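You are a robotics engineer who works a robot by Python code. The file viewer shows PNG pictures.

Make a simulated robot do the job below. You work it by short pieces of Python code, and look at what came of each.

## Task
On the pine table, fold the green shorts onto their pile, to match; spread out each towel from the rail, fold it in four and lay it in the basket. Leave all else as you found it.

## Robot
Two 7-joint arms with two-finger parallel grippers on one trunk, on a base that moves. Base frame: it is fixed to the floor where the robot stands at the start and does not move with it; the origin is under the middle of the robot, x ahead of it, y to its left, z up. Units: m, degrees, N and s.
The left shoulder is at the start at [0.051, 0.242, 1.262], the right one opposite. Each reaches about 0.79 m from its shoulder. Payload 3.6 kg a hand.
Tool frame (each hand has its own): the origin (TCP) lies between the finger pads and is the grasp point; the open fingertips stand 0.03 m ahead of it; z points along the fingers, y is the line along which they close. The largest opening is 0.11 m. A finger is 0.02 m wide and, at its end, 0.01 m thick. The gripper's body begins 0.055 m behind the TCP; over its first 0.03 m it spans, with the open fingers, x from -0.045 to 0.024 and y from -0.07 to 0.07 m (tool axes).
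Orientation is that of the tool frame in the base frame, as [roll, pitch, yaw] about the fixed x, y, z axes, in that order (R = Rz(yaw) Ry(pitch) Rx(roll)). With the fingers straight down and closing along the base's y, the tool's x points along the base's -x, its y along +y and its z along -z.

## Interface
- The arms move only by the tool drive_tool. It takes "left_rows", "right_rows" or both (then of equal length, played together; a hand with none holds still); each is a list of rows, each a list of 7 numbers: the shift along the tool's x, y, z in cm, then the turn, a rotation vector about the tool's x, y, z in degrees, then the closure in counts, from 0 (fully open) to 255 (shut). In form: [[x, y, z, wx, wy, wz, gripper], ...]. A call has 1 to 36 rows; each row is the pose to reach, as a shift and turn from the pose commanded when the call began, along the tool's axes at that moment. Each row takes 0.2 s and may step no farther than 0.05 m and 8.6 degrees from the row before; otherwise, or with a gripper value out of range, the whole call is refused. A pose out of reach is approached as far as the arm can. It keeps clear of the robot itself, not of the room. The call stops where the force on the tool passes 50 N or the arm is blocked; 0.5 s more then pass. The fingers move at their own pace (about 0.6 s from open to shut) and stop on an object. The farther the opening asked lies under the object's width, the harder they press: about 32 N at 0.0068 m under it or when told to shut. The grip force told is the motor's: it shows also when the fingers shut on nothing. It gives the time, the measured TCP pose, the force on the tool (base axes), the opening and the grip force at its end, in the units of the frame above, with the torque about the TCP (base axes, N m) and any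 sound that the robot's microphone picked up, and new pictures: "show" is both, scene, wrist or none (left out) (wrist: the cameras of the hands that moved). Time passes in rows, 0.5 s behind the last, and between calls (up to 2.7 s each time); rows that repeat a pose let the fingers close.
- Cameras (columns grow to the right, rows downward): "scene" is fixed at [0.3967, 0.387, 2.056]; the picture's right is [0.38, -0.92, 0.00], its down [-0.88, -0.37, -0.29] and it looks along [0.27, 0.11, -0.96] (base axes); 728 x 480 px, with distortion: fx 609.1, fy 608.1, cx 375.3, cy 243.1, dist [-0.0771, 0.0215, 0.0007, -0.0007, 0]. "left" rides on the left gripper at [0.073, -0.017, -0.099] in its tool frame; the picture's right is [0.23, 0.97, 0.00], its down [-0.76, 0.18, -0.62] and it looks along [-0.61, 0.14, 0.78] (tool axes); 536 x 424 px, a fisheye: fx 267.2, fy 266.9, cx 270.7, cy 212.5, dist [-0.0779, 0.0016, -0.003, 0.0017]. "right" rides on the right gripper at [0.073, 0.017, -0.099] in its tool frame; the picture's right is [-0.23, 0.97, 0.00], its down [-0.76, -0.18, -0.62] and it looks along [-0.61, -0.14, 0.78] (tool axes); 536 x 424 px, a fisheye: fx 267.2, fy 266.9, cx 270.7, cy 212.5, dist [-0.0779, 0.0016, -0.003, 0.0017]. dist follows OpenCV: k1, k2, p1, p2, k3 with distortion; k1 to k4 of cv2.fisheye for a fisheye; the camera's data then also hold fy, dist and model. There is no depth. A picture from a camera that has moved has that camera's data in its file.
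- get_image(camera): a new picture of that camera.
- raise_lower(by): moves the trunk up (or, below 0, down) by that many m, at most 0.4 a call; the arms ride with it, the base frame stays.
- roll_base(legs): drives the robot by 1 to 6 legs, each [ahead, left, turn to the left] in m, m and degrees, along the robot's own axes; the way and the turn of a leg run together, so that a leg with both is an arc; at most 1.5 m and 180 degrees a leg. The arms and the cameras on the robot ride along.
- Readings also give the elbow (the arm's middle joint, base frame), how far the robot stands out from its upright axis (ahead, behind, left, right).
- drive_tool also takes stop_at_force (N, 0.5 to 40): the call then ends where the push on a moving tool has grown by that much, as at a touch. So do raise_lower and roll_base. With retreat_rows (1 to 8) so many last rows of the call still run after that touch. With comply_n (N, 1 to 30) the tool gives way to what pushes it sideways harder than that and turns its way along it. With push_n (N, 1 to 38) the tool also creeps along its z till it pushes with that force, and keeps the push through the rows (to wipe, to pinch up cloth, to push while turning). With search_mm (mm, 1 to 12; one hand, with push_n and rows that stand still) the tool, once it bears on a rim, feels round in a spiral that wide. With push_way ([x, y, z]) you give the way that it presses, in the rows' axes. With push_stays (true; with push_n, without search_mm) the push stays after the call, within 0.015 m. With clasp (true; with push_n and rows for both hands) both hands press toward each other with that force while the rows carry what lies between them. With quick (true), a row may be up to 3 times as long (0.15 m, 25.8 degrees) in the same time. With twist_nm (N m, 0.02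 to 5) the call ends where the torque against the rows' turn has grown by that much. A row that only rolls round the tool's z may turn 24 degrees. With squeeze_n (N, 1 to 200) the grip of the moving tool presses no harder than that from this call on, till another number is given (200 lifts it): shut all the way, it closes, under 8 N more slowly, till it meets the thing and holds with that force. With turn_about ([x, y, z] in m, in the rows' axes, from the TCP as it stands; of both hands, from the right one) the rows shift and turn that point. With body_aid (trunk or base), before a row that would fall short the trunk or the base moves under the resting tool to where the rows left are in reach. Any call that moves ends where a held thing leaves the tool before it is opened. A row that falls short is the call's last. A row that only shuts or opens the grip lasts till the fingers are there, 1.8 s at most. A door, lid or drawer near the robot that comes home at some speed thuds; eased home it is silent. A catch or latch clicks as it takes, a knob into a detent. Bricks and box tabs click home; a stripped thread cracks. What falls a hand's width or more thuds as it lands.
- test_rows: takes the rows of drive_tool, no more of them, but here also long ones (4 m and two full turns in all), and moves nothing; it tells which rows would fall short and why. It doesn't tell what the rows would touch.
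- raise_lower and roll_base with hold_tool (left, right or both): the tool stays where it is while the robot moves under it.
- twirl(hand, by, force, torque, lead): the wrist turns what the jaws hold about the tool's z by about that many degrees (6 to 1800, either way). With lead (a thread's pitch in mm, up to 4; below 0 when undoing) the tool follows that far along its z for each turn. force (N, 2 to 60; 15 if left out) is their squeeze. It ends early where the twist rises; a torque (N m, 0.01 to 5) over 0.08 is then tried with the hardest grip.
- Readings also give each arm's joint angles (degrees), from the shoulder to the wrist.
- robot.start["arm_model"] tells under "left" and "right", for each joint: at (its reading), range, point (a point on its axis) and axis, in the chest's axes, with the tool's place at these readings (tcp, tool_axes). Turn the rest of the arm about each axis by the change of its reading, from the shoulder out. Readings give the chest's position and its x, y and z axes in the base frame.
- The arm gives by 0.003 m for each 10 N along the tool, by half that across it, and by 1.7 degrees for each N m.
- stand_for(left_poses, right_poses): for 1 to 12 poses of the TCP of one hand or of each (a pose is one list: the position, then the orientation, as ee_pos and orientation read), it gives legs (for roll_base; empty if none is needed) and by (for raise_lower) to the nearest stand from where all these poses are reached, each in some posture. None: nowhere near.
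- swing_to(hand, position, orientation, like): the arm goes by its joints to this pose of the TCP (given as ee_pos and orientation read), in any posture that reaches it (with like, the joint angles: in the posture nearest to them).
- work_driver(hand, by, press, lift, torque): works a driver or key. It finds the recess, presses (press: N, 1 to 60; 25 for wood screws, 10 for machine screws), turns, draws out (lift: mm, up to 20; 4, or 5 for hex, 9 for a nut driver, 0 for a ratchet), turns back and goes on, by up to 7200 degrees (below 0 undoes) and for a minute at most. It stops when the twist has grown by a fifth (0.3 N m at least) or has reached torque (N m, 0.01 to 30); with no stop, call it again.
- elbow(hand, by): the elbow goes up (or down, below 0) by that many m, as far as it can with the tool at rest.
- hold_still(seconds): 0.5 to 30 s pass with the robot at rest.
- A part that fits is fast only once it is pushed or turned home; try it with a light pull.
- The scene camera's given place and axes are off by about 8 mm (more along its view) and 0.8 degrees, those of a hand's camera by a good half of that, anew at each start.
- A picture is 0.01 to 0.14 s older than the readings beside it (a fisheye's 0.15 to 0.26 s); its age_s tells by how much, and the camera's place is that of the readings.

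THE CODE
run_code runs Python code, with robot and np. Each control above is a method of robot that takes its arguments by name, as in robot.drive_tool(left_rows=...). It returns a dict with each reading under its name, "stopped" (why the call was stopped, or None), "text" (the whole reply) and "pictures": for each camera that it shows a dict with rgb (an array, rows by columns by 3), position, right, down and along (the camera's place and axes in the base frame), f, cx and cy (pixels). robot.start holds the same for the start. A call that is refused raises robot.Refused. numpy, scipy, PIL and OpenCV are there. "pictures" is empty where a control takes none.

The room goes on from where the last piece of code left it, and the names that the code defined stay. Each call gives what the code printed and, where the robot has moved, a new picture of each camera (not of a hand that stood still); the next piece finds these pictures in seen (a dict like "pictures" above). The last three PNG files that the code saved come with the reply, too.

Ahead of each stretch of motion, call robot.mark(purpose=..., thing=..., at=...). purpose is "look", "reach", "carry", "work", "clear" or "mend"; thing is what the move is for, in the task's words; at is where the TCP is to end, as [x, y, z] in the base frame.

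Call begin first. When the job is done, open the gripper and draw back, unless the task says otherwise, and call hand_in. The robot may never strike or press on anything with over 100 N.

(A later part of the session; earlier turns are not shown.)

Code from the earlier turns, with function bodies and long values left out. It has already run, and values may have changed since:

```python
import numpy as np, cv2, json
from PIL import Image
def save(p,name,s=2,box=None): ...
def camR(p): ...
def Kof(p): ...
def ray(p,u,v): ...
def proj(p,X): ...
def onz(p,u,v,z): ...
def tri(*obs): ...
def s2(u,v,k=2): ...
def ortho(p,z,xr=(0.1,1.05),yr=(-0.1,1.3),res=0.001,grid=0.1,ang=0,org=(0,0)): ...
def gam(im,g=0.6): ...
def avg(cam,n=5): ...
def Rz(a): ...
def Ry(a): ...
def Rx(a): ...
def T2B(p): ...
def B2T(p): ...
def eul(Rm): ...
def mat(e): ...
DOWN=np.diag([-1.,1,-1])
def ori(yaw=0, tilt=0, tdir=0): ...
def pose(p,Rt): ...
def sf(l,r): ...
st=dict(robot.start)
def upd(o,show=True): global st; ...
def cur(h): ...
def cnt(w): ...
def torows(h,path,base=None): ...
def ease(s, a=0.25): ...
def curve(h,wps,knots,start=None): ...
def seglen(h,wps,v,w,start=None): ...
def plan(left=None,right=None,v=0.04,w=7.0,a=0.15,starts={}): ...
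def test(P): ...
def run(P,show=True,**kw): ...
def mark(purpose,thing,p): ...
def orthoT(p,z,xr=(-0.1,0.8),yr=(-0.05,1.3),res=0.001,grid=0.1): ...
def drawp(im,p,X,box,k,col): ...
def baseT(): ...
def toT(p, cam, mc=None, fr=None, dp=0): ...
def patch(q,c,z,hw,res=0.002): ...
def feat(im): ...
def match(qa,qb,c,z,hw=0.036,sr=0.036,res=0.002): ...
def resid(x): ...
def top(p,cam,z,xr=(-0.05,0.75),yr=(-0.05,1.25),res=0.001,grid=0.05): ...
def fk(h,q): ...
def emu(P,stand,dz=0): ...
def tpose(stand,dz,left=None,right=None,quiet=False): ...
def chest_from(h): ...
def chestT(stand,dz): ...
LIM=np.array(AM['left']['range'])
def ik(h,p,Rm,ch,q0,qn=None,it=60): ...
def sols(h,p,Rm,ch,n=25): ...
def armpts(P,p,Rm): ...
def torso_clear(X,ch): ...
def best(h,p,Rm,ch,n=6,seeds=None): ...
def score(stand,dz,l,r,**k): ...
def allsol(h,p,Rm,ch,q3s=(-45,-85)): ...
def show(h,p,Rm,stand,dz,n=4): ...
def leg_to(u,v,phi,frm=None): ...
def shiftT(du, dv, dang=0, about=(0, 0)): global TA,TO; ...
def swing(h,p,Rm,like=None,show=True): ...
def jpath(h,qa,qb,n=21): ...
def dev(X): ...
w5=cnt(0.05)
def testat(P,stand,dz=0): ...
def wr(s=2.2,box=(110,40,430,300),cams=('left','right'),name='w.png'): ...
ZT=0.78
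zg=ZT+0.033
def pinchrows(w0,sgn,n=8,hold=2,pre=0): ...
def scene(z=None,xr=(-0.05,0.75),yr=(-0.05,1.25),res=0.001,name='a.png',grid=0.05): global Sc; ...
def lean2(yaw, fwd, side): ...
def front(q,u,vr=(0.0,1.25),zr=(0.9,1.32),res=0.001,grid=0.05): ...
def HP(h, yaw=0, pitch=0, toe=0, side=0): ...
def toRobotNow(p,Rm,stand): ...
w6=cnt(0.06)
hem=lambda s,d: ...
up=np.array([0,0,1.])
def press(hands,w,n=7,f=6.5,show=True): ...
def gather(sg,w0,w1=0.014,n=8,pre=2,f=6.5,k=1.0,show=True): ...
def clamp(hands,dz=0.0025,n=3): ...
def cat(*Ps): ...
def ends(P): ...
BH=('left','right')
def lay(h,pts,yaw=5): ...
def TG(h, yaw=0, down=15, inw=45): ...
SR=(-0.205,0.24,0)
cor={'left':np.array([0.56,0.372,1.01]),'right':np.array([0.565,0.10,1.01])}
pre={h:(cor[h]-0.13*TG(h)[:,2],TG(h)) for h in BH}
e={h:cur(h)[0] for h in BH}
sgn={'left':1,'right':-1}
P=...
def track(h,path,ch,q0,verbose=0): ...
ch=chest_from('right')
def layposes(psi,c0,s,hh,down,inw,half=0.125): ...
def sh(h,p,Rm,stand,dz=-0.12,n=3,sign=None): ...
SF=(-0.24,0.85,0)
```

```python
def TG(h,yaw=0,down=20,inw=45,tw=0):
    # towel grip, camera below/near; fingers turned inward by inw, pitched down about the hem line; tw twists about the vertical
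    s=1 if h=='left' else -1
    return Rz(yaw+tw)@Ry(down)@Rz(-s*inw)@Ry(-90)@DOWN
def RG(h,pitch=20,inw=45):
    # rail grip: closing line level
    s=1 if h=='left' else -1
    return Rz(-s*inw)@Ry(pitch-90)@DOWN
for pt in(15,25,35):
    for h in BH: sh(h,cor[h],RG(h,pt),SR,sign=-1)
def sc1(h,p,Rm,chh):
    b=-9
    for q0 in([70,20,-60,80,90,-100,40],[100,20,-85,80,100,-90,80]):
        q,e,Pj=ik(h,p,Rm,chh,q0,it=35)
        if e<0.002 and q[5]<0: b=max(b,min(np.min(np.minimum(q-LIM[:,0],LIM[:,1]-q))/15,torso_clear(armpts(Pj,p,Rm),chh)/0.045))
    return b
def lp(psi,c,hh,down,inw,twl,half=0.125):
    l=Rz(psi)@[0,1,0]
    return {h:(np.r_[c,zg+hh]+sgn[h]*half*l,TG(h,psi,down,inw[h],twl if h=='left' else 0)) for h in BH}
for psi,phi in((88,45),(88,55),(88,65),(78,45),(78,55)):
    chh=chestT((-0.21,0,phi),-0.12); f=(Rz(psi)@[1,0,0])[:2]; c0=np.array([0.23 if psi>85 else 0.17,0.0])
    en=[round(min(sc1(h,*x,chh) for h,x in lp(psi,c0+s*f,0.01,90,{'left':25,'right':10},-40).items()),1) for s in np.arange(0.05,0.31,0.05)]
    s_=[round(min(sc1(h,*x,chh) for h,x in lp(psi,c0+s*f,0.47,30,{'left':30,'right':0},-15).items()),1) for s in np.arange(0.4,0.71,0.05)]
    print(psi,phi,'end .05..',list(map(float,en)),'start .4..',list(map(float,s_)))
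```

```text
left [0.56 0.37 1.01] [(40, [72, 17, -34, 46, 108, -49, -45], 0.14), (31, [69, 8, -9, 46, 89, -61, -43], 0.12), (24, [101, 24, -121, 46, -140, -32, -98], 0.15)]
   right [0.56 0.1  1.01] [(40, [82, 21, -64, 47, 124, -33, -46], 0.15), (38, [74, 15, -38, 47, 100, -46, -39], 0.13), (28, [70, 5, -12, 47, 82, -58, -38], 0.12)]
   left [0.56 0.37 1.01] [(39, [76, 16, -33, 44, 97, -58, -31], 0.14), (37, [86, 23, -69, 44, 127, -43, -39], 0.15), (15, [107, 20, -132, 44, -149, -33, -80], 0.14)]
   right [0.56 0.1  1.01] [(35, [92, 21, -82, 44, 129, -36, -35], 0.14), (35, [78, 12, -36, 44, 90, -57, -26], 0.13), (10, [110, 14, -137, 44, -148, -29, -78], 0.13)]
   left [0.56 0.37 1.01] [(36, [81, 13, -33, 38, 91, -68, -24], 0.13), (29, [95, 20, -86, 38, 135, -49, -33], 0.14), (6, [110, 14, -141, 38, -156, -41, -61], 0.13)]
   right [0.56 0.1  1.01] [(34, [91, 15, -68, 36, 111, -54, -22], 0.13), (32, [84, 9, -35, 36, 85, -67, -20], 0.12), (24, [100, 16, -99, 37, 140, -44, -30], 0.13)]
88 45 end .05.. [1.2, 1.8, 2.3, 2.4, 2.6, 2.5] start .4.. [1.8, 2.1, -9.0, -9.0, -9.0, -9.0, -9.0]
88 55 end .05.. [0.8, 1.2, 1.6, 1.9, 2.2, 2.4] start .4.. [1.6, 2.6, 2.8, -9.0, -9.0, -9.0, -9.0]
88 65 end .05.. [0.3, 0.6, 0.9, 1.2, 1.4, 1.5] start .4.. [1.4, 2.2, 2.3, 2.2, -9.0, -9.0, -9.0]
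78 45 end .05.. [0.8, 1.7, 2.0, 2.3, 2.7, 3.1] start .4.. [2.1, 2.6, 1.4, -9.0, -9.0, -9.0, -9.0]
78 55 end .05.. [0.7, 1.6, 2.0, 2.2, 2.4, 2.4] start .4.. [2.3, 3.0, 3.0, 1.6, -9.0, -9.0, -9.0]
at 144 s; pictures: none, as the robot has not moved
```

```python
pre={h:(cor[h]-0.125*RG(h,25)[:,2],RG(h,25)) for h in BH}
P=plan(**{h:[(e_[0]+0.004*up,None,cnt(0.02)),(e_[0]+0.014*up,None,cnt(0.04)),(e_[0]+[-0.01,0.005*sgn[h],0.075],HP(h,5,8,-5),w5),(*toRobotNow(*pre[h],SR),w5)] for h in BH for e_ in[cur(h)]},v=0.03,w=8); o=test(P)
if 'every' in o['text']:
    mark('clear','green shorts',P['left'][-1][0]); run(P); scene(ZT+0.03,(-0.05,0.45),(0.0,0.6),0.0005)
```

```text
15 rows; every row is in reach
t 147.9 stopped: None
  left T [0.3381 0.5354 1.0609] z [ 0.72 -0.55 -0.42] y [ 0.61  0.79 -0.01] F [0.1, -0.4, 0.0] w 0.0488 gf 0.0 q [65.6, 33.7, -26.7, 83.0, 95.0, -71.6, -3.5] elb [-0.05  0.68  1.  ]
  right T [0.3988 0.1063 1.061 ] z [ 0.55  0.72 -0.42] y [-0.79  0.61 -0.  ] F [-0.2, 0.4, -0.1] w 0.0485 gf 0.0 q [68.2, 36.9, -31.8, 81.1, 98.2, -67.6, -6.0] elb [ 0.05 -0.14  1.02]
  extra {"left joints allow a turn about the tool's z of": [160.0, -180.0], "right joints allow a turn about the tool's z of": [180.0, -160.0], 'stops so far': '1, the hardest at 57 N'}
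at 148 s; pictures: scene, right, left, a.png
```

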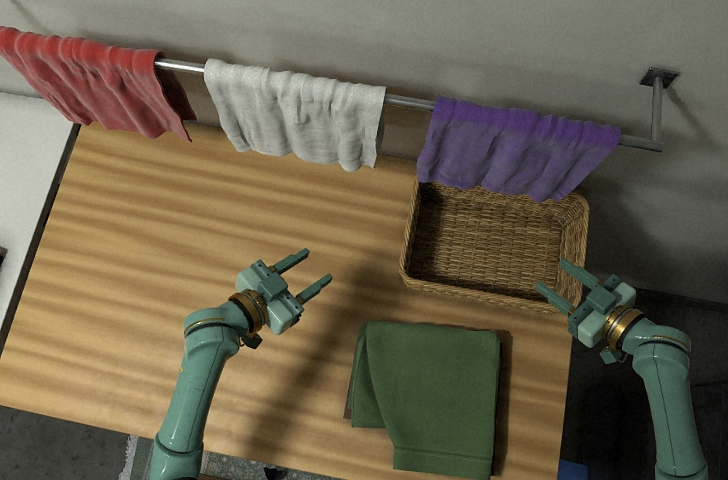

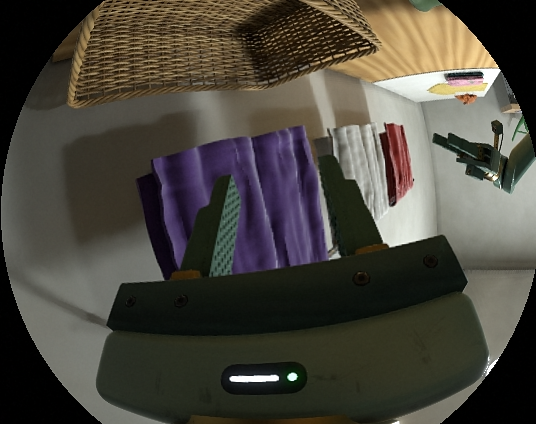

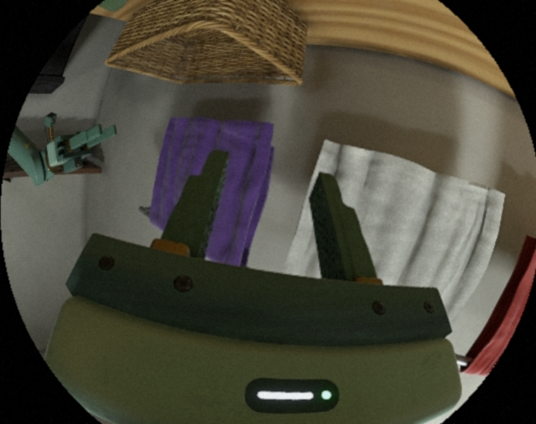

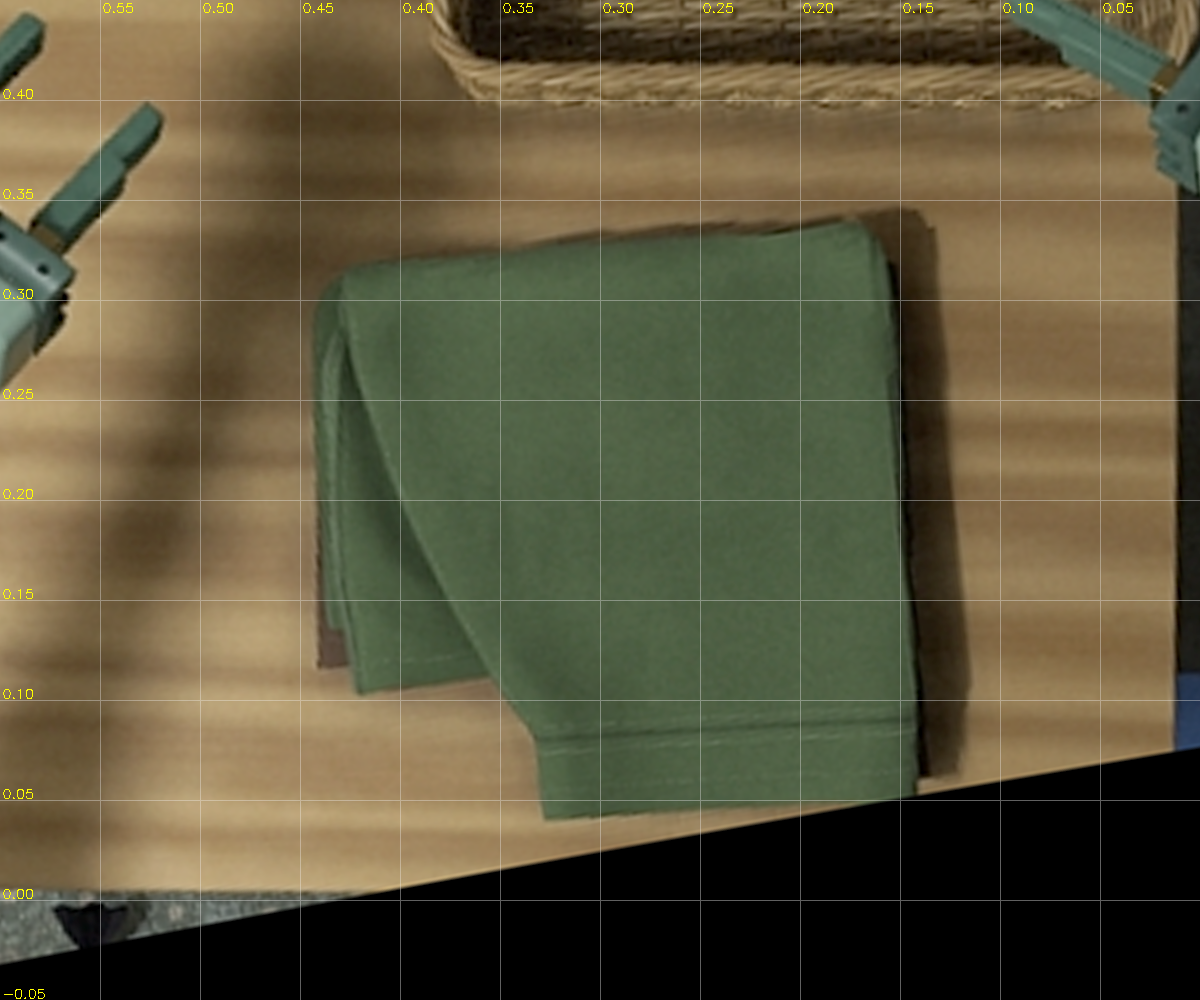

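```python
La=toT(avg('left',3),'left'); Ra=toT(avg('right',3),'right')
mark('reach','purple towel',pre['left'][0])
o=upd(robot.roll_base(legs=[leg_to(*SR)])); print(baseT(),st['chest axes'][0])
Lb=toT(avg('left',3),'left'); Rb=toT(avg('right',3),'right')
def zoom(q,c,r=70,k=5,marks=(),g=0.6):
    # crop around the picture of point c, with pixel ticks
    x0,y0=(proj(q,c)[0] if len(c)==3 else np.array(c)).round().astype(int)-r
    im=cv2.warpAffine(gam(q['rgb'],g),np.array([[k,0,-x0*k],[0,k,-y0*k]],float),(2*r*k,2*r*k),flags=cv2.INTER_CUBIC)
    for t in range(-(x0%10),2*r,10):
        cv2.line(im,(t*k,0),(t*k,8),(255,255,0),1)
        if (x0+t)%20==0: cv2.putText(im,str(x0+t),(t*k-12,22),0,0.4,(255,255,0),1)
    for t in range(-(y0%10),2*r,10):
        cv2.line(im,(0,t*k),(8,t*k),(255,255,0),1)
        if (y0+t)%20==0: cv2.putText(im,str(y0+t),(10,t*k+4),0,0.4,(255,255,0),1)
    for m in marks:
        u,v=(proj(q,m)[0]-[x0,y0])*k; cv2.circle(im,(int(u),int(v)),4,(255,0,0),1)
    print('crop origin',x0,y0,'k',k); return im
Sq=toT(avg('scene',3),'scene')
cl=np.array([0.565,0.372,0.995]); cr=np.array([0.565,0.10,0.995])
Image.fromarray(np.vstack([np.hstack([zoom(q,c,45,5,[c]) for q in qs]) for c,qs in((cl,(La,Lb,Sq)),(cr,(Ra,Rb,Sq)))])).save('a.png')
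```

```text
t 150.4 stopped: None
  left T [0.4797 0.4538 1.0603] z [ 0.64 -0.64 -0.42] y [ 0.7   0.71 -0.01] F [-0.3, -0.3, -0.1] w 0.0488 gf 0.1 q [65.6, 33.6, -26.8, 82.9, 94.9, -71.6, -3.6] elb [0.11 0.65 1.  ]
  right T [0.4854 0.0199 1.0609] z [ 0.64  0.64 -0.43] y [-0.71  0.71  0.  ] F [0.3, -0.3, -0.6] w 0.0485 gf 0.0 q [68.3, 36.9, -31.9, 80.9, 98.3, -67.7, -6.1] elb [ 0.11 -0.18  1.02]
  extra {'stops so far': '1, the hardest at 57 N'}
(np.float64(-0.2088774821414472), np.float64(0.24288473681515577), np.float64(0.11004898520829975)) [0.9619, 0.194, -0.1926]
crop origin 227 78 k 5
crop origin 235 61 k 5
crop origin 376 133 k 5
crop origin 90 105 k 5
crop origin 224 68 k 5
crop origin 520 158 k 5
at 150 s; pictures: scene, right, left, a.png
```

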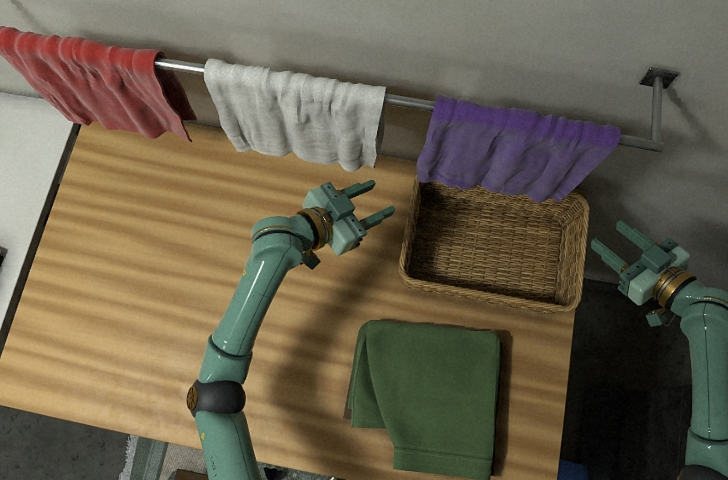

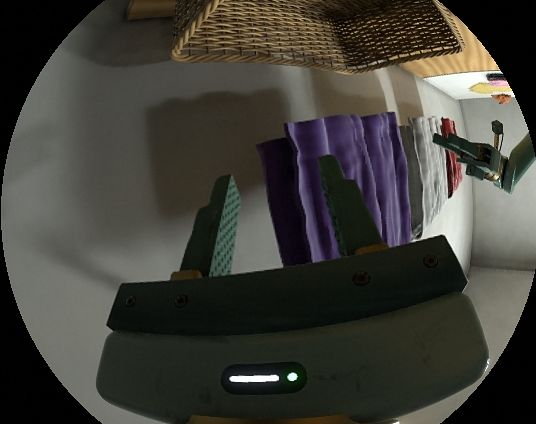

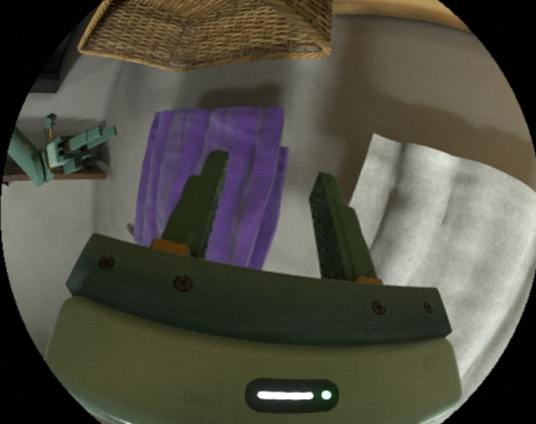

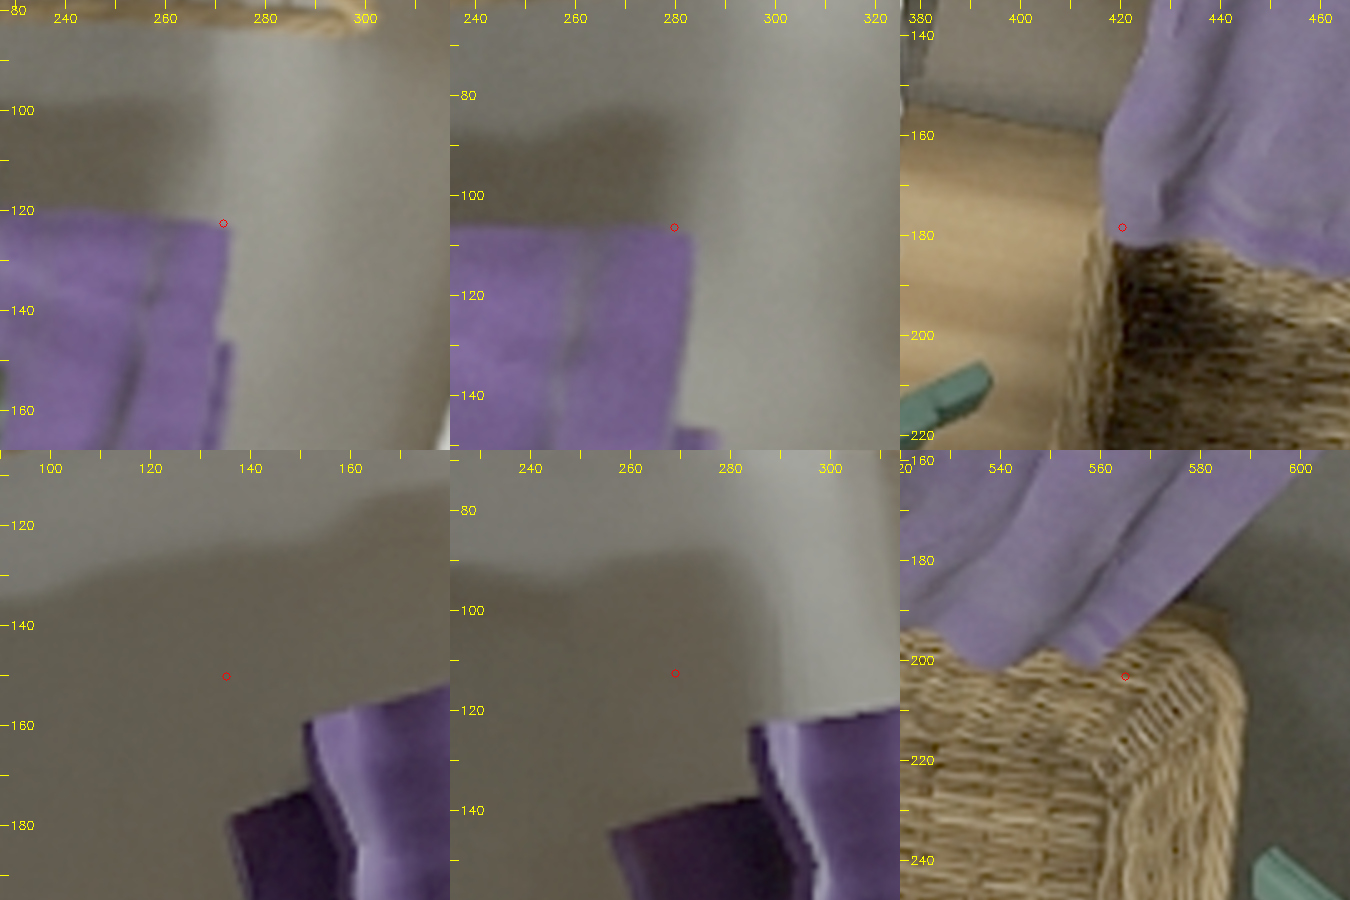

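```python
print('FL',tri((La,273,123.5),(Lb,283.5,108)),tri((Lb,283.5,108),(Rb,394,112)),tri((La,273,123.5),(Lb,283.5,108),(Rb,394,112),(Ra,304,125)))
print('FR',tri((Ra,150.5,159.5),(Rb,284,123)),tri((Rb,284,123),(Lb,156,112)),tri((Ra,150.5,159.5),(Rb,284,123),(Lb,156,112),(La,171,117)))
print('BL',tri((La,273.5,146),(Lb,288.5,146.5)))
print('BR',tri((Ra,135.5,178),(Rb,256,143.5)))
Image.fromarray(np.hstack([zoom(Lb,(230,160),85,4),zoom(Rb,(330,160),85,4)])).save('a.png')
```

```text
FL (array([0.5735, 0.3692, 0.9946]), [0.0004, 0.0004]) (array([0.5623, 0.3784, 0.9957]), [0.0011, 0.0011]) (array([0.5616, 0.3779, 0.9959]), [0.0011, 0.0014, 0.0013, 0.0006])
FR (array([0.5641, 0.1145, 1.0074]), [0.0009, 0.0009]) (array([0.5642, 0.1147, 1.0056]), [0.0008, 0.0008]) (array([0.5643, 0.1148, 1.0056]), [0.0027, 0.0008, 0.0008, 0.0027])
BL (array([0.6275, 0.3448, 1.0274]), [0.0003, 0.0003])
BR (array([0.6007, 0.1048, 1.0202]), [0.0009, 0.0009])
crop origin 145 75 k 4
crop origin 245 75 k 4
at 150 s; pictures: a.png
```

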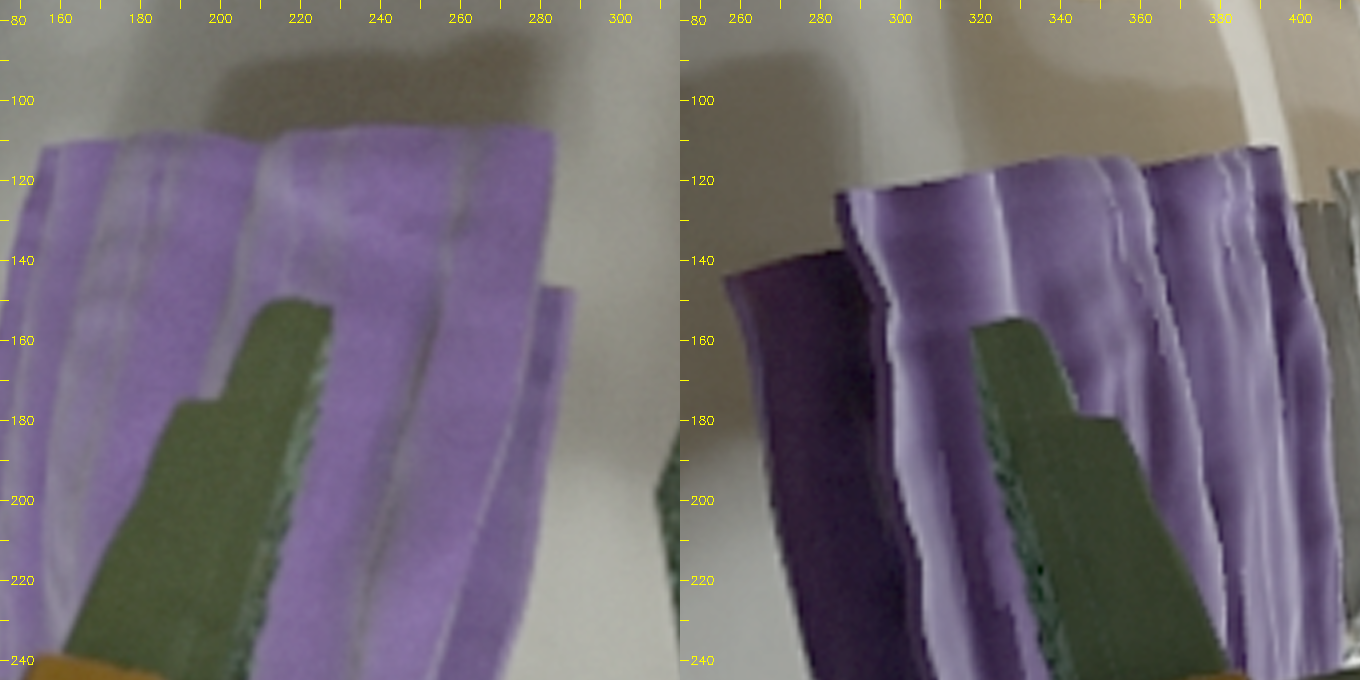

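```python
def railpose(h,corner,inw=48,pitch=25,depth=0.024,off=0.018,hh=0.024):
    Rm=RG(h,pitch,inw); far=Rm[:,1]*sgn[h]
    return np.array(corner)+hh*up-(0.03-depth)*Rm[:,2]-off*far,Rm
def hz(Rm): d=Rm[:,2]*[1,1,0]; return d/np.linalg.norm(d)
cor={'left':np.array([0.562,0.378,0.996]),'right':np.array([0.563,0.116,1.006])}
G={h:railpose(h,cor[h]) for h in BH}
P=plan(**{h:[(G[h][0]-0.055*hz(G[h][1])+0.008*up,G[h][1],w6),(G[h][0],G[h][1],w6)] for h in BH},v=0.018); o=test(P)
if 'every' in o['text']:
    mark('reach','purple towel',G['left'][0]); run(P); wr(2.2)
```

```text
9 rows; every row is in reach
t 152.6 stopped: None
  left T [0.5444 0.3703 1.0226] z [ 0.61 -0.67 -0.42] y [ 0.74  0.67 -0.  ] F [-0.3, -0.4, 0.0] w 0.0597 gf 0.1 q [73.1, 16.6, -30.3, 58.5, 89.9, -64.8, -18.9] elb [0.16 0.56 1.02]
  right T [0.5458 0.1239 1.0325] z [ 0.61  0.67 -0.42] y [-0.74  0.67 -0.  ] F [0.2, 0.0, -0.2] w 0.0597 gf 0.0 q [75.7, 18.0, -36.1, 58.8, 91.7, -61.6, -17.1] elb [ 0.16 -0.08  1.03]
  extra {"left joints allow a turn about the tool's z of": [150.0, -190.0], "right joints allow a turn about the tool's z of": [190.0, -150.0], 'stops so far': '1, the hardest at 57 N'}
at 154 s; pictures: scene, right, left, w.png
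```

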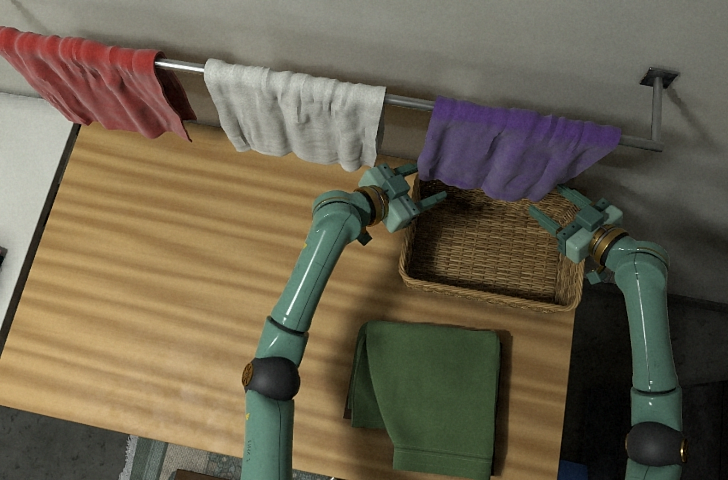

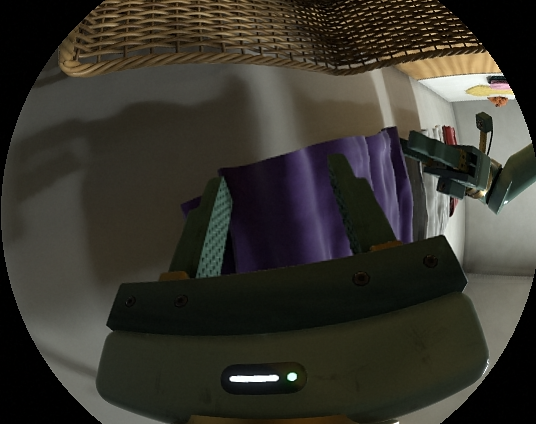

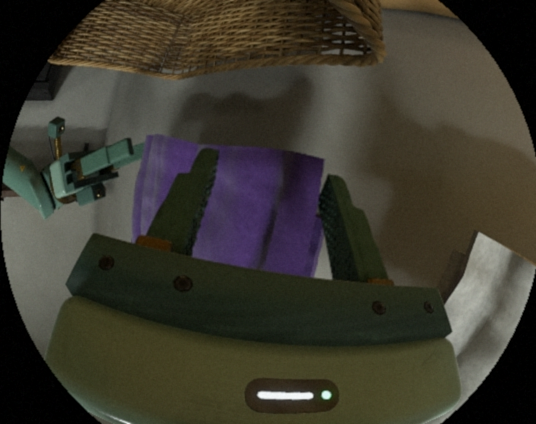

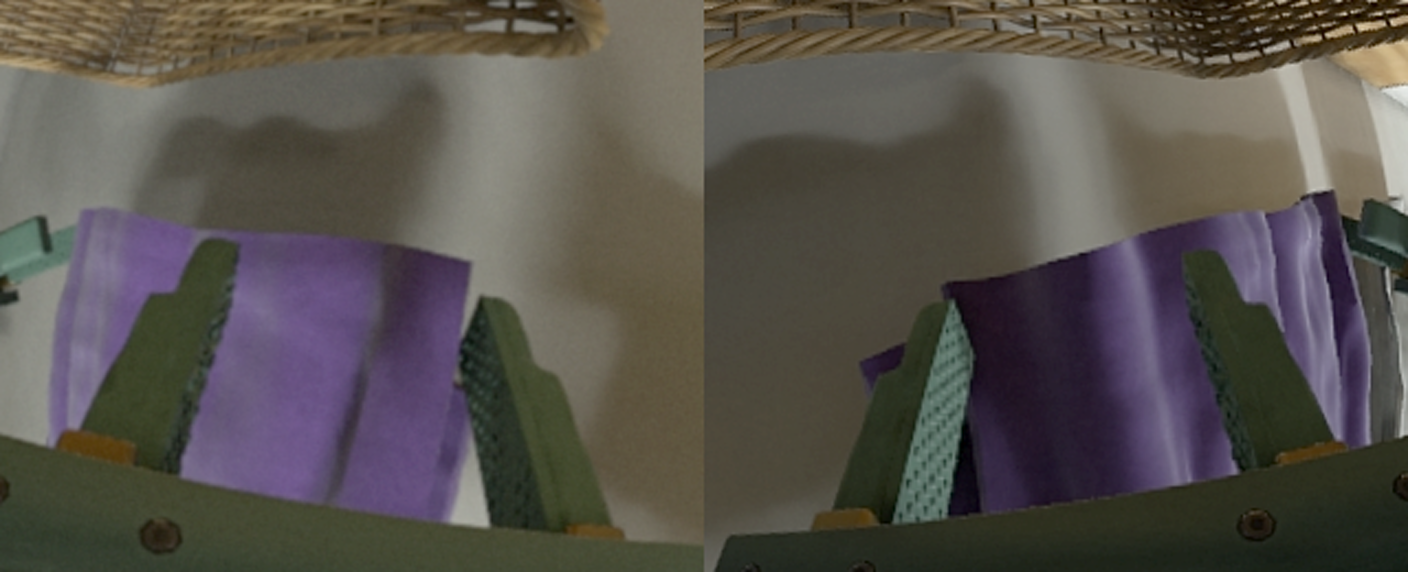

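```python
Lb=toT(avg('left',3),'left'); Rb=toT(avg('right',3),'right')
def intool(h,X): p,Rm=cur(h); return (Rm.T@(X-p)).round(4)
def tips(h):
    p,Rm=cur(h); w=st[h+'_gripper_width']; return [p+Rm@[a,b*w/2,0.03] for a in(-0.007,0.007) for b in(-1,1)]
A=tri((Lb,324,159),(Rb,397,127)); B=tri((Rb,219,168),(Lb,147,135)); print(A,intool('left',A[0]),B,intool('right',B[0]))
Sq=toT(avg('scene',2),'scene')
Image.fromarray(np.vstack([np.hstack([zoom(Lb,(300,190),45,5,tips('left')),zoom(Rb,(400,150),45,5,tips('left')),zoom(Sq,(425,185),45,5,tips('left'))]),np.hstack([zoom(Rb,(230,200),45,5,tips('right')),zoom(Lb,(140,155),45,5,tips('right')),zoom(Sq,(555,195),45,5,tips('right'))])])).save('a.png')
```

```text
(array([0.5658, 0.3772, 0.9968]), [0.0007, 0.0007]) [0.0195 0.0205 0.0192] (array([0.5717, 0.1154, 1.0057]), [0.0003, 0.0003]) [ 0.0197 -0.0248  0.0213]
crop origin 255 145 k 5
crop origin 355 105 k 5
crop origin 380 140 k 5
crop origin 185 155 k 5
crop origin 95 110 k 5
crop origin 510 150 k 5
at 154 s; pictures: a.png
```

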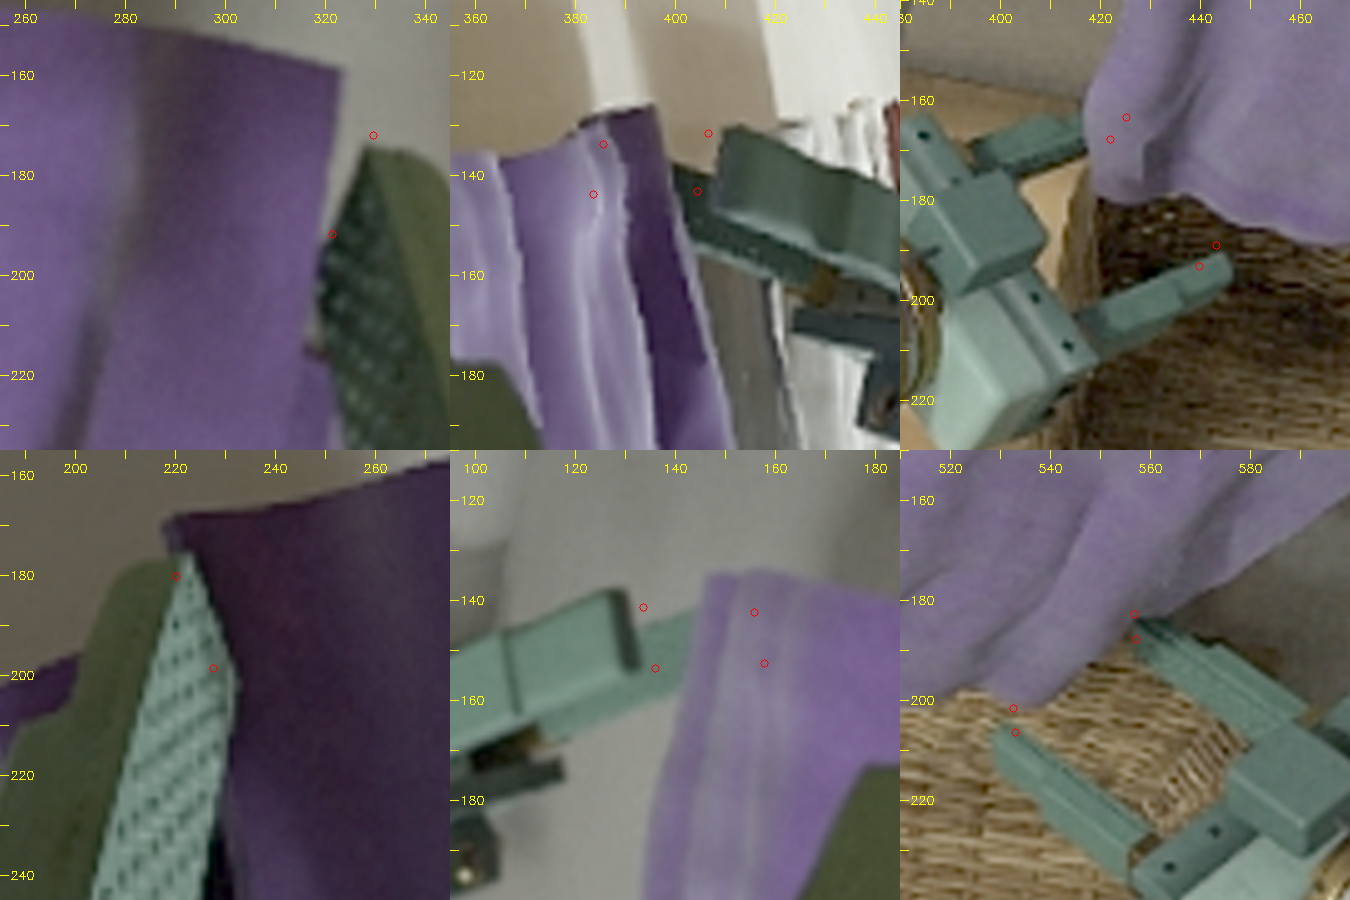

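```python
pr,Rr=cur('right'); pl,Rl=cur('left'); farR=-Rr[:,1]
mark('mend','purple towel',pr-0.04*hz(Rr)+0.01*farR)
P=plan(left=[(pl+0.006*Rl[:,1]+0.003*hz(Rl),Rl,cnt(0.015)),(None,None,255)],right=[(pr-0.03*hz(Rr)+0.003*farR,Rr,w6),(pr-0.045*hz(Rr)+0.01*farR,Rr,w6)],v=0.008)
run(P)
Lb=toT(avg('left',2),'left'); Rb=toT(avg('right',3),'right'); Sq=toT(avg('scene',3),'scene')
Image.fromarray(np.hstack([zoom(Rb,(250,160),45,5,[cor['right']]),zoom(Lb,(270,170),45,5),zoom(Sq,(555,195),45,5,[cor['right']])])).save('a.png')
```

```text
t 155.4 stopped: None
  left T [0.5518 0.3722 1.0228] z [ 0.61 -0.67 -0.42] y [0.74 0.67 0.  ] F [-0.1, -0.6, -0.3] w 0.004 gf 7.7 q [74.5, 15.6, -29.8, 54.9, 90.8, -64.8, -21.6] elb [0.16 0.55 1.02]
  right T [0.5233 0.0836 1.0318] z [ 0.61  0.67 -0.42] y [-0.74  0.67 -0.  ] F [0.0, -0.2, 0.3] w 0.0597 gf 0.0 q [71.6, 25.1, -34.4, 67.7, 94.8, -64.3, -14.7] elb [ 0.14 -0.12  1.02]
  extra {"left joints allow a turn about the tool's z of": [150.0, -190.0], "right joints allow a turn about the tool's z of": [190.0, -150.0], 'stops so far': '1, the hardest at 57 N'}
crop origin 205 115 k 5
crop origin 225 125 k 5
crop origin 510 150 k 5
at 156 s; pictures: scene, right, left, a.png
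```

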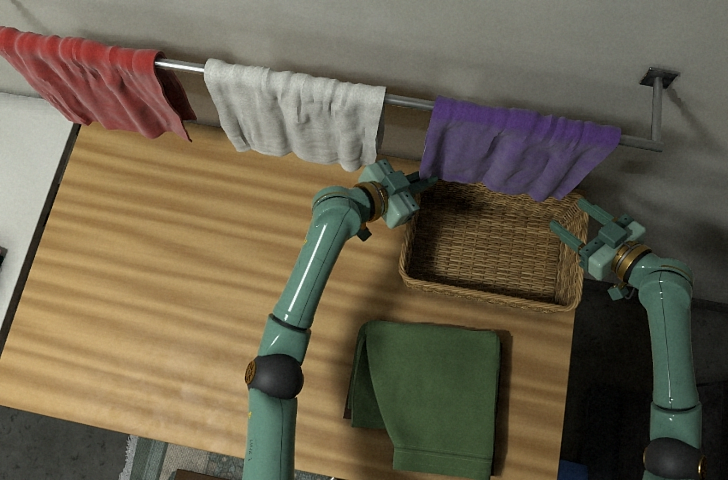

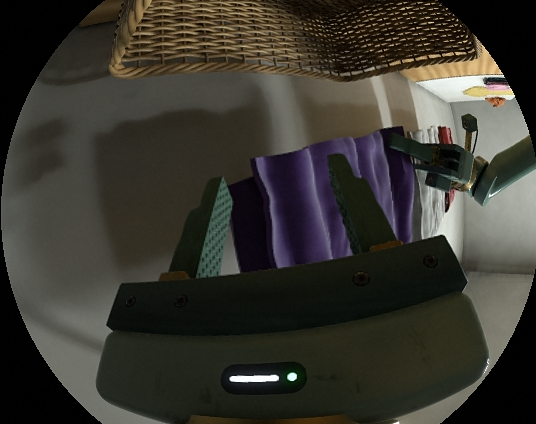

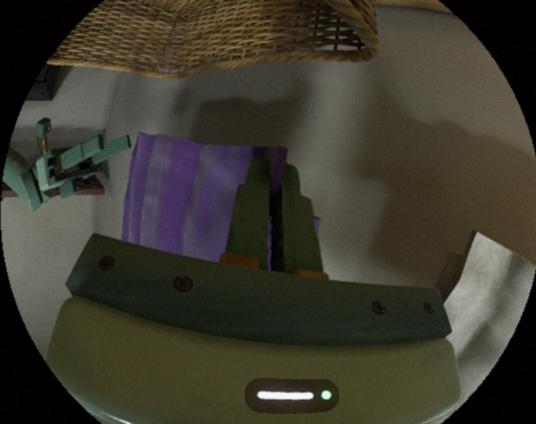

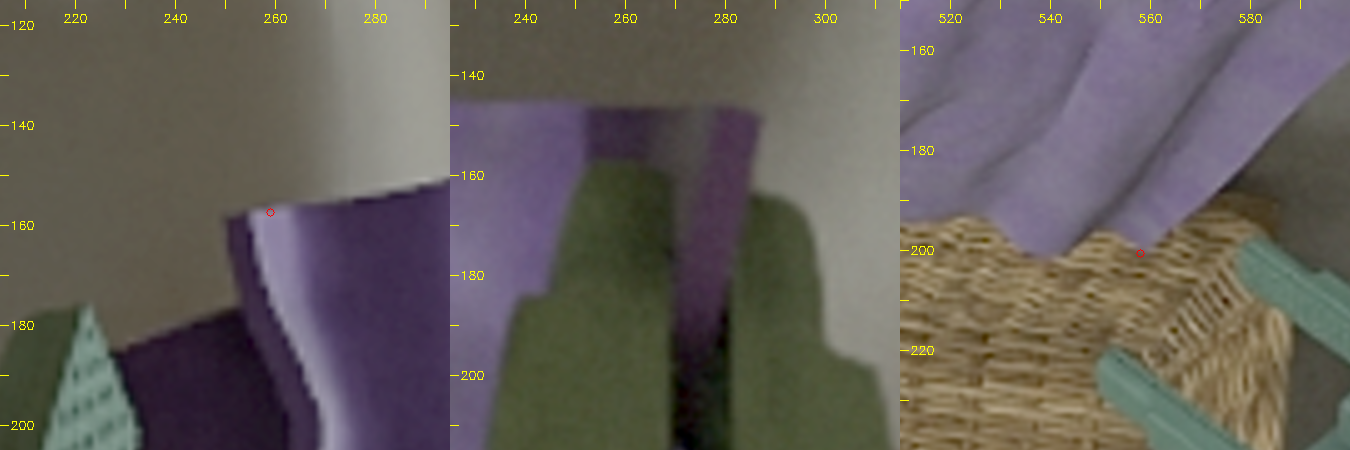

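```python
r=ray(Rb,250,158.5); o_=Rb['position']
for d in(0.16,0.17,0.18,0.19,0.2,0.21): X=o_+d*r; print(d,X.round(3),intool('right',X),proj(Sq,X)[0].round(),proj(Lb,X)[0].round(),proj(Ra,X)[0].round())
print(intool('right',cor['right']),intool('right',np.array([0.6,0.105,1.02])))
Image.fromarray(np.hstack([zoom(Lb,(140,150),30,8,g=0.8),zoom(Ra,(150,175),30,8)])).save('a.png')
```

```text
0.16 [0.55  0.098 1.005] [ 0.0118 -0.0099  0.0377] [567. 209.] [125. 132.] [140. 158.]
0.17 [0.558 0.105 1.005] [ 0.0076 -0.0117  0.0466] [564. 204.] [131. 133.] [143. 158.]
0.18 [0.566 0.111 1.005] [ 0.0034 -0.0135  0.0555] [561. 200.] [137. 134.] [146. 158.]
0.19 [0.574 0.117 1.005] [-0.0008 -0.0152  0.0644] [558. 195.] [144. 134.] [149. 158.]
0.2 [0.582 0.123 1.005] [-0.005  -0.017   0.0733] [555. 191.] [151. 135.] [151. 158.]
0.21 [0.59  0.129 1.005] [-0.0091 -0.0188  0.0822] [552. 186.] [158. 136.] [154. 158.]
[ 0.002  -0.0076  0.0569] [-0.0176 -0.0424  0.0661]
crop origin 110 120 k 8
crop origin 120 145 k 8
at 156 s; pictures: a.png
```

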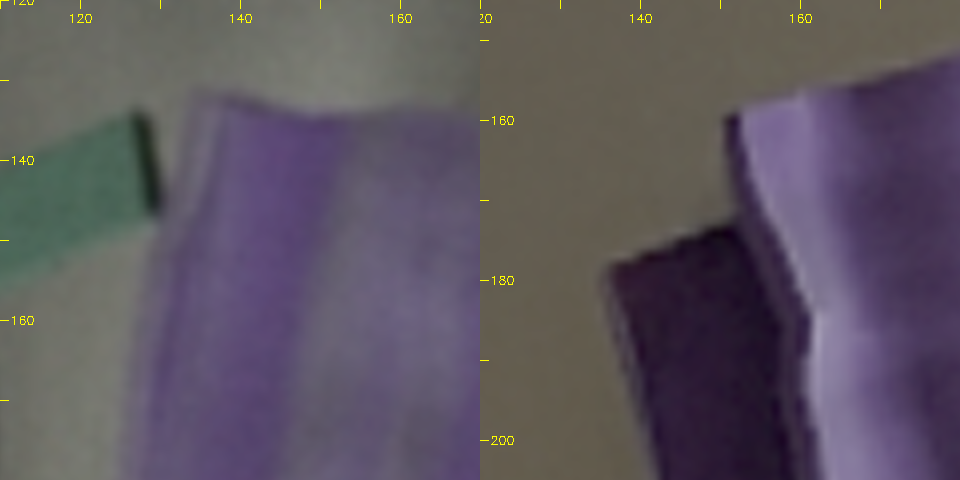

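```python
pr,Rr=cur('right'); tg=pr+0.058*hz(Rr)-0.002*up
mark('reach','purple towel',tg); run(plan(right=[(tg,Rr,w6)],v=0.014))
Lb=toT(avg('left',1),'left'); Rb=toT(avg('right',1),'right'); Sq=toT(avg('scene',1),'scene')
Image.fromarray(np.hstack([zoom(Rb,(260,195),55,4),zoom(Lb,(150,160),55,4),zoom(Sq,(545,185),55,4)])).save('a.png')
```

```text
t 157.7 stopped: None
  left T [0.5517 0.3721 1.0227] z [ 0.61 -0.67 -0.42] y [0.74 0.67 0.  ] F [-0.1, -0.5, -0.2] w 0.004 gf 7.9 q [74.5, 15.6, -29.8, 54.9, 90.7, -64.8, -21.6] elb [0.16 0.55 1.02]
  right T [0.5621 0.1276 1.0301] z [ 0.61  0.67 -0.42] y [-0.74  0.67 -0.  ] F [0.0, -0.3, -0.1] w 0.0597 gf 0.0 q [78.5, 14.5, -35.1, 50.2, 93.0, -61.3, -22.8] elb [ 0.17 -0.06  1.04]
  extra {"right joints allow a turn about the tool's z of": [190.0, -150.0], 'stops so far': '1, the hardest at 57 N'}
crop origin 205 140 k 4
crop origin 95 105 k 4
crop origin 490 130 k 4
at 158 s; pictures: scene, right, a.png
```

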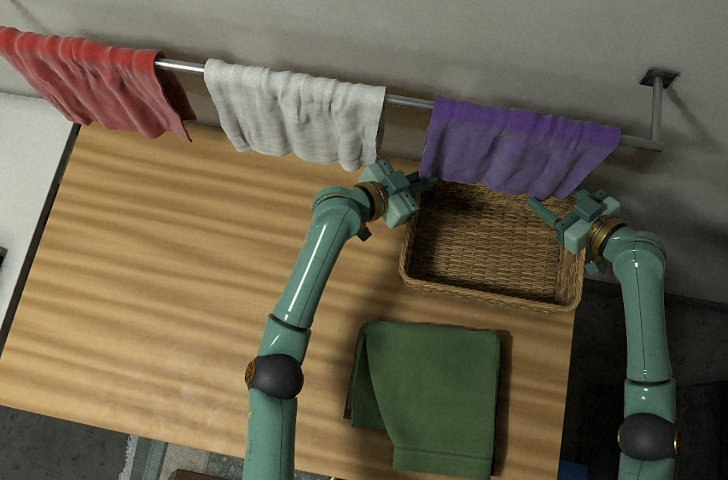

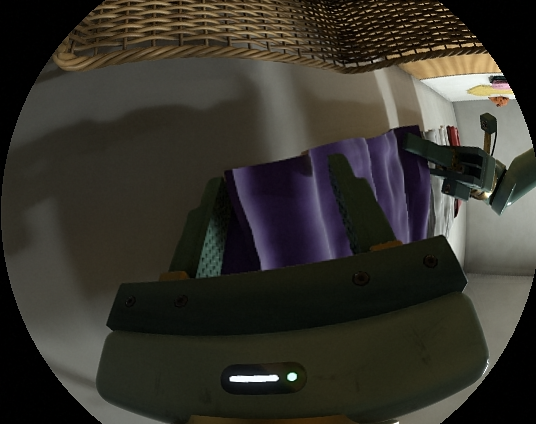

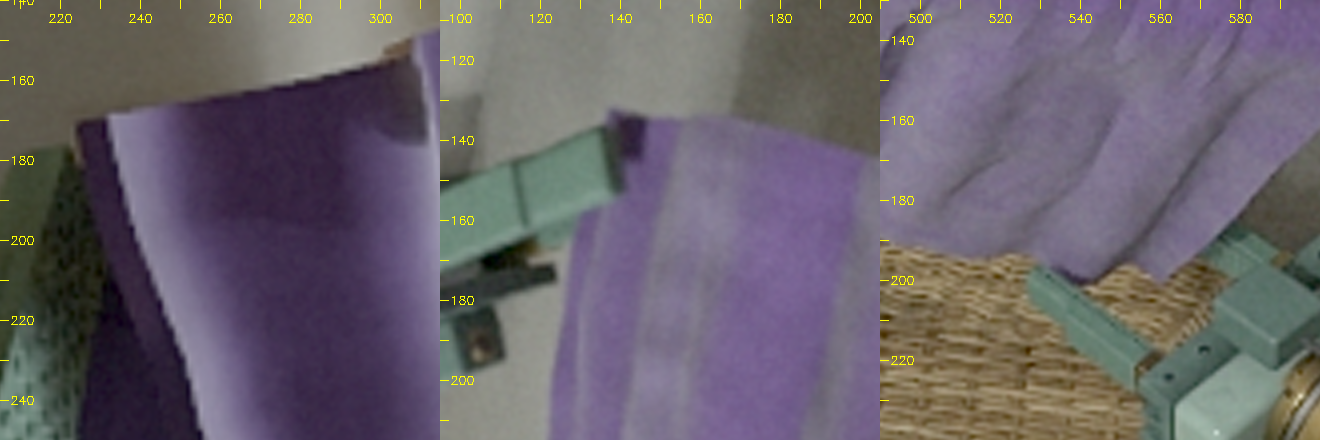

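```python
pr,Rr=cur('right'); pl,Rl=cur('left')
mark('work','purple towel',pl+[-0.06,0,0.02])
P={'left':[(pl,Rl,255)]*5,'right':[(pr,Rr,g) for g in(cnt(0.04),cnt(0.02),255,255,255)]}
P2=plan(left=[(pl+[-0.06,0.003,0.02],Rl,255)],right=[(pr+[-0.065,-0.003,0.015],Rr,255)],starts=ends(P),v=0.02)
run(cat(P,P2)); wr(2.0,(60,40,480,300))
```

```text
t 167.2 stopped: None
  left T [0.4913 0.3752 1.0425] z [ 0.61 -0.67 -0.42] y [0.74 0.67 0.  ] F [0.1, -0.6, -0.1] w 0.004 gf 8.0 q [67.0, 24.7, -31.3, 79.9, 87.8, -67.9, -3.5] elb [0.13 0.6  1.  ]
  right T [0.4969 0.1245 1.0465] z [ 0.6   0.67 -0.43] y [-0.74  0.67  0.  ] F [-0.4, 0.0, -0.7] w 0.0089 gf 31.8 q [70.6, 25.3, -37.2, 78.1, 88.3, -64.0, -2.3] elb [ 0.14 -0.12  1.01]
  extra {"left joints allow a turn about the tool's z of": [160.0, -170.0], "right joints allow a turn about the tool's z of": [170.0, -170.0], 'stops so far': '1, the hardest at 57 N'}
at 169 s; pictures: scene, right, left, w.png
```

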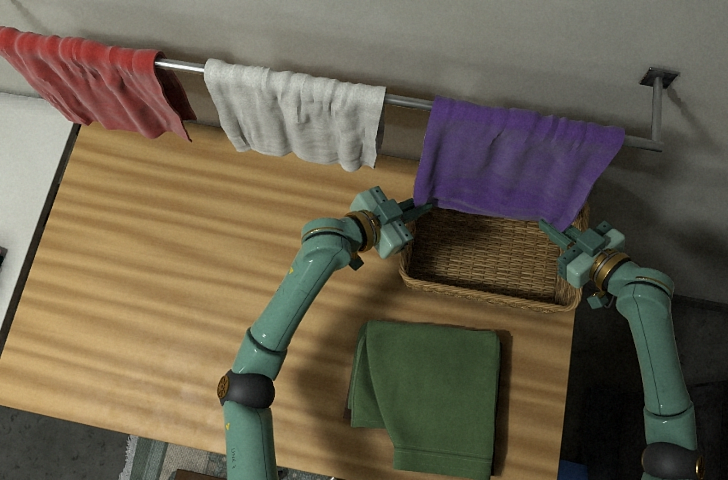

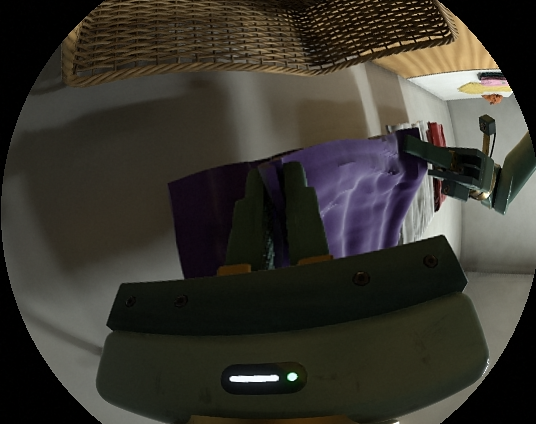

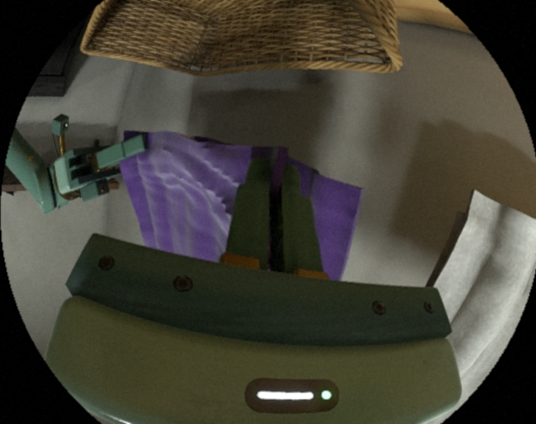

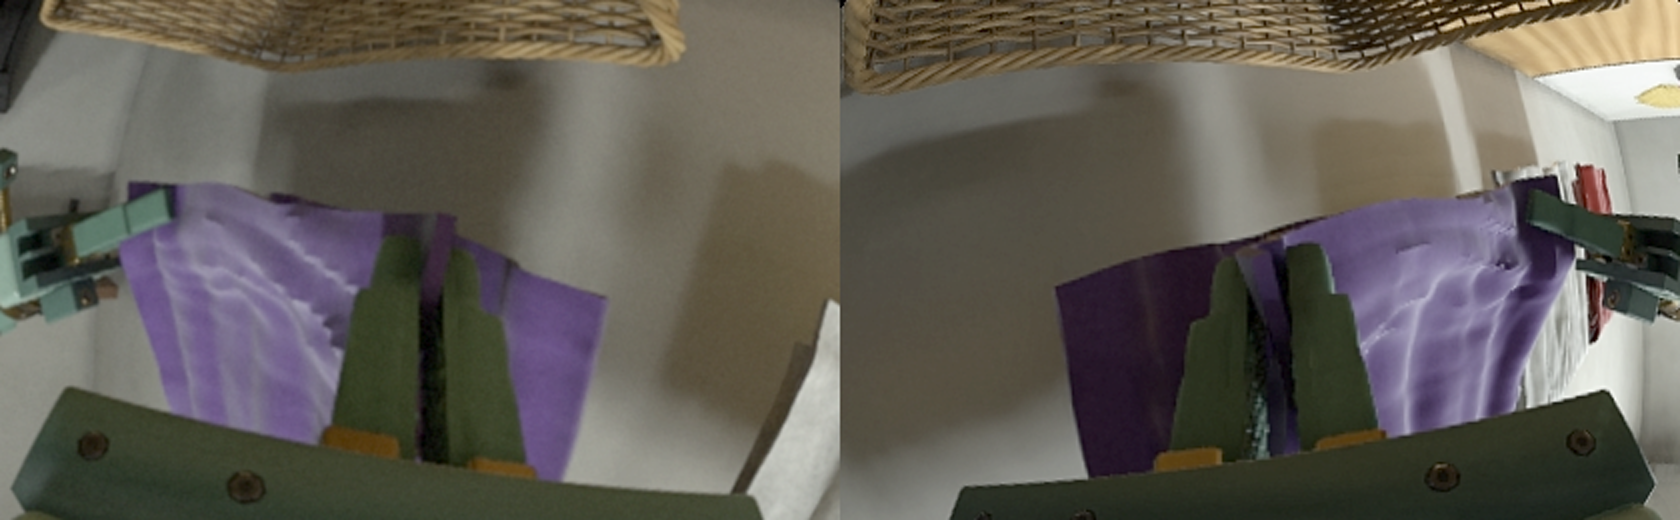

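```python
def pull(vc,half,pts):
    return {h:[(np.array([u,vc+sgn[h]*half,z]),RG(h,pt,48)) for u,z,pt in pts] for h in BH}
W=pull(0.25,0.131,[(0.40,1.17,25),(0.34,1.37,22),(0.26,1.49,20),(0.17,1.51,20)])
P=plan(**W,v=0.035); o=test(P)
if 'every' in o['text']:
    mark('work','purple towel',W['left'][-1][0]); run(P); wr(1.6,(0,0,536,330))
```

```text
21 rows; every row is in reach
t 173.8 stopped: None
  left T [0.1703 0.3804 1.51  ] z [ 0.62 -0.7  -0.35] y [ 0.75  0.66 -0.  ] F [1.0, -5.5, -0.4] w 0.0043 gf 8.3 q [138.0, 35.0, -40.1, 89.1, 135.8, -111.3, 63.6] elb [0.08 0.65 1.32]
  right T [0.1675 0.1204 1.5072] z [ 0.63  0.7  -0.34] y [-0.74  0.67  0.  ] F [-0.9, 4.8, -0.7] w 0.0092 gf 32.1 q [139.5, 34.6, -43.1, 91.0, 133.9, -107.6, 64.5] elb [ 0.07 -0.16  1.32]
  extra {"left joints allow a turn about the tool's z of": [270.0, -130.0], "right joints allow a turn about the tool's z of": [130.0, -270.0], 'stops so far': '1, the hardest at 57 N'}
at 176 s; pictures: scene, right, left, w.png
```

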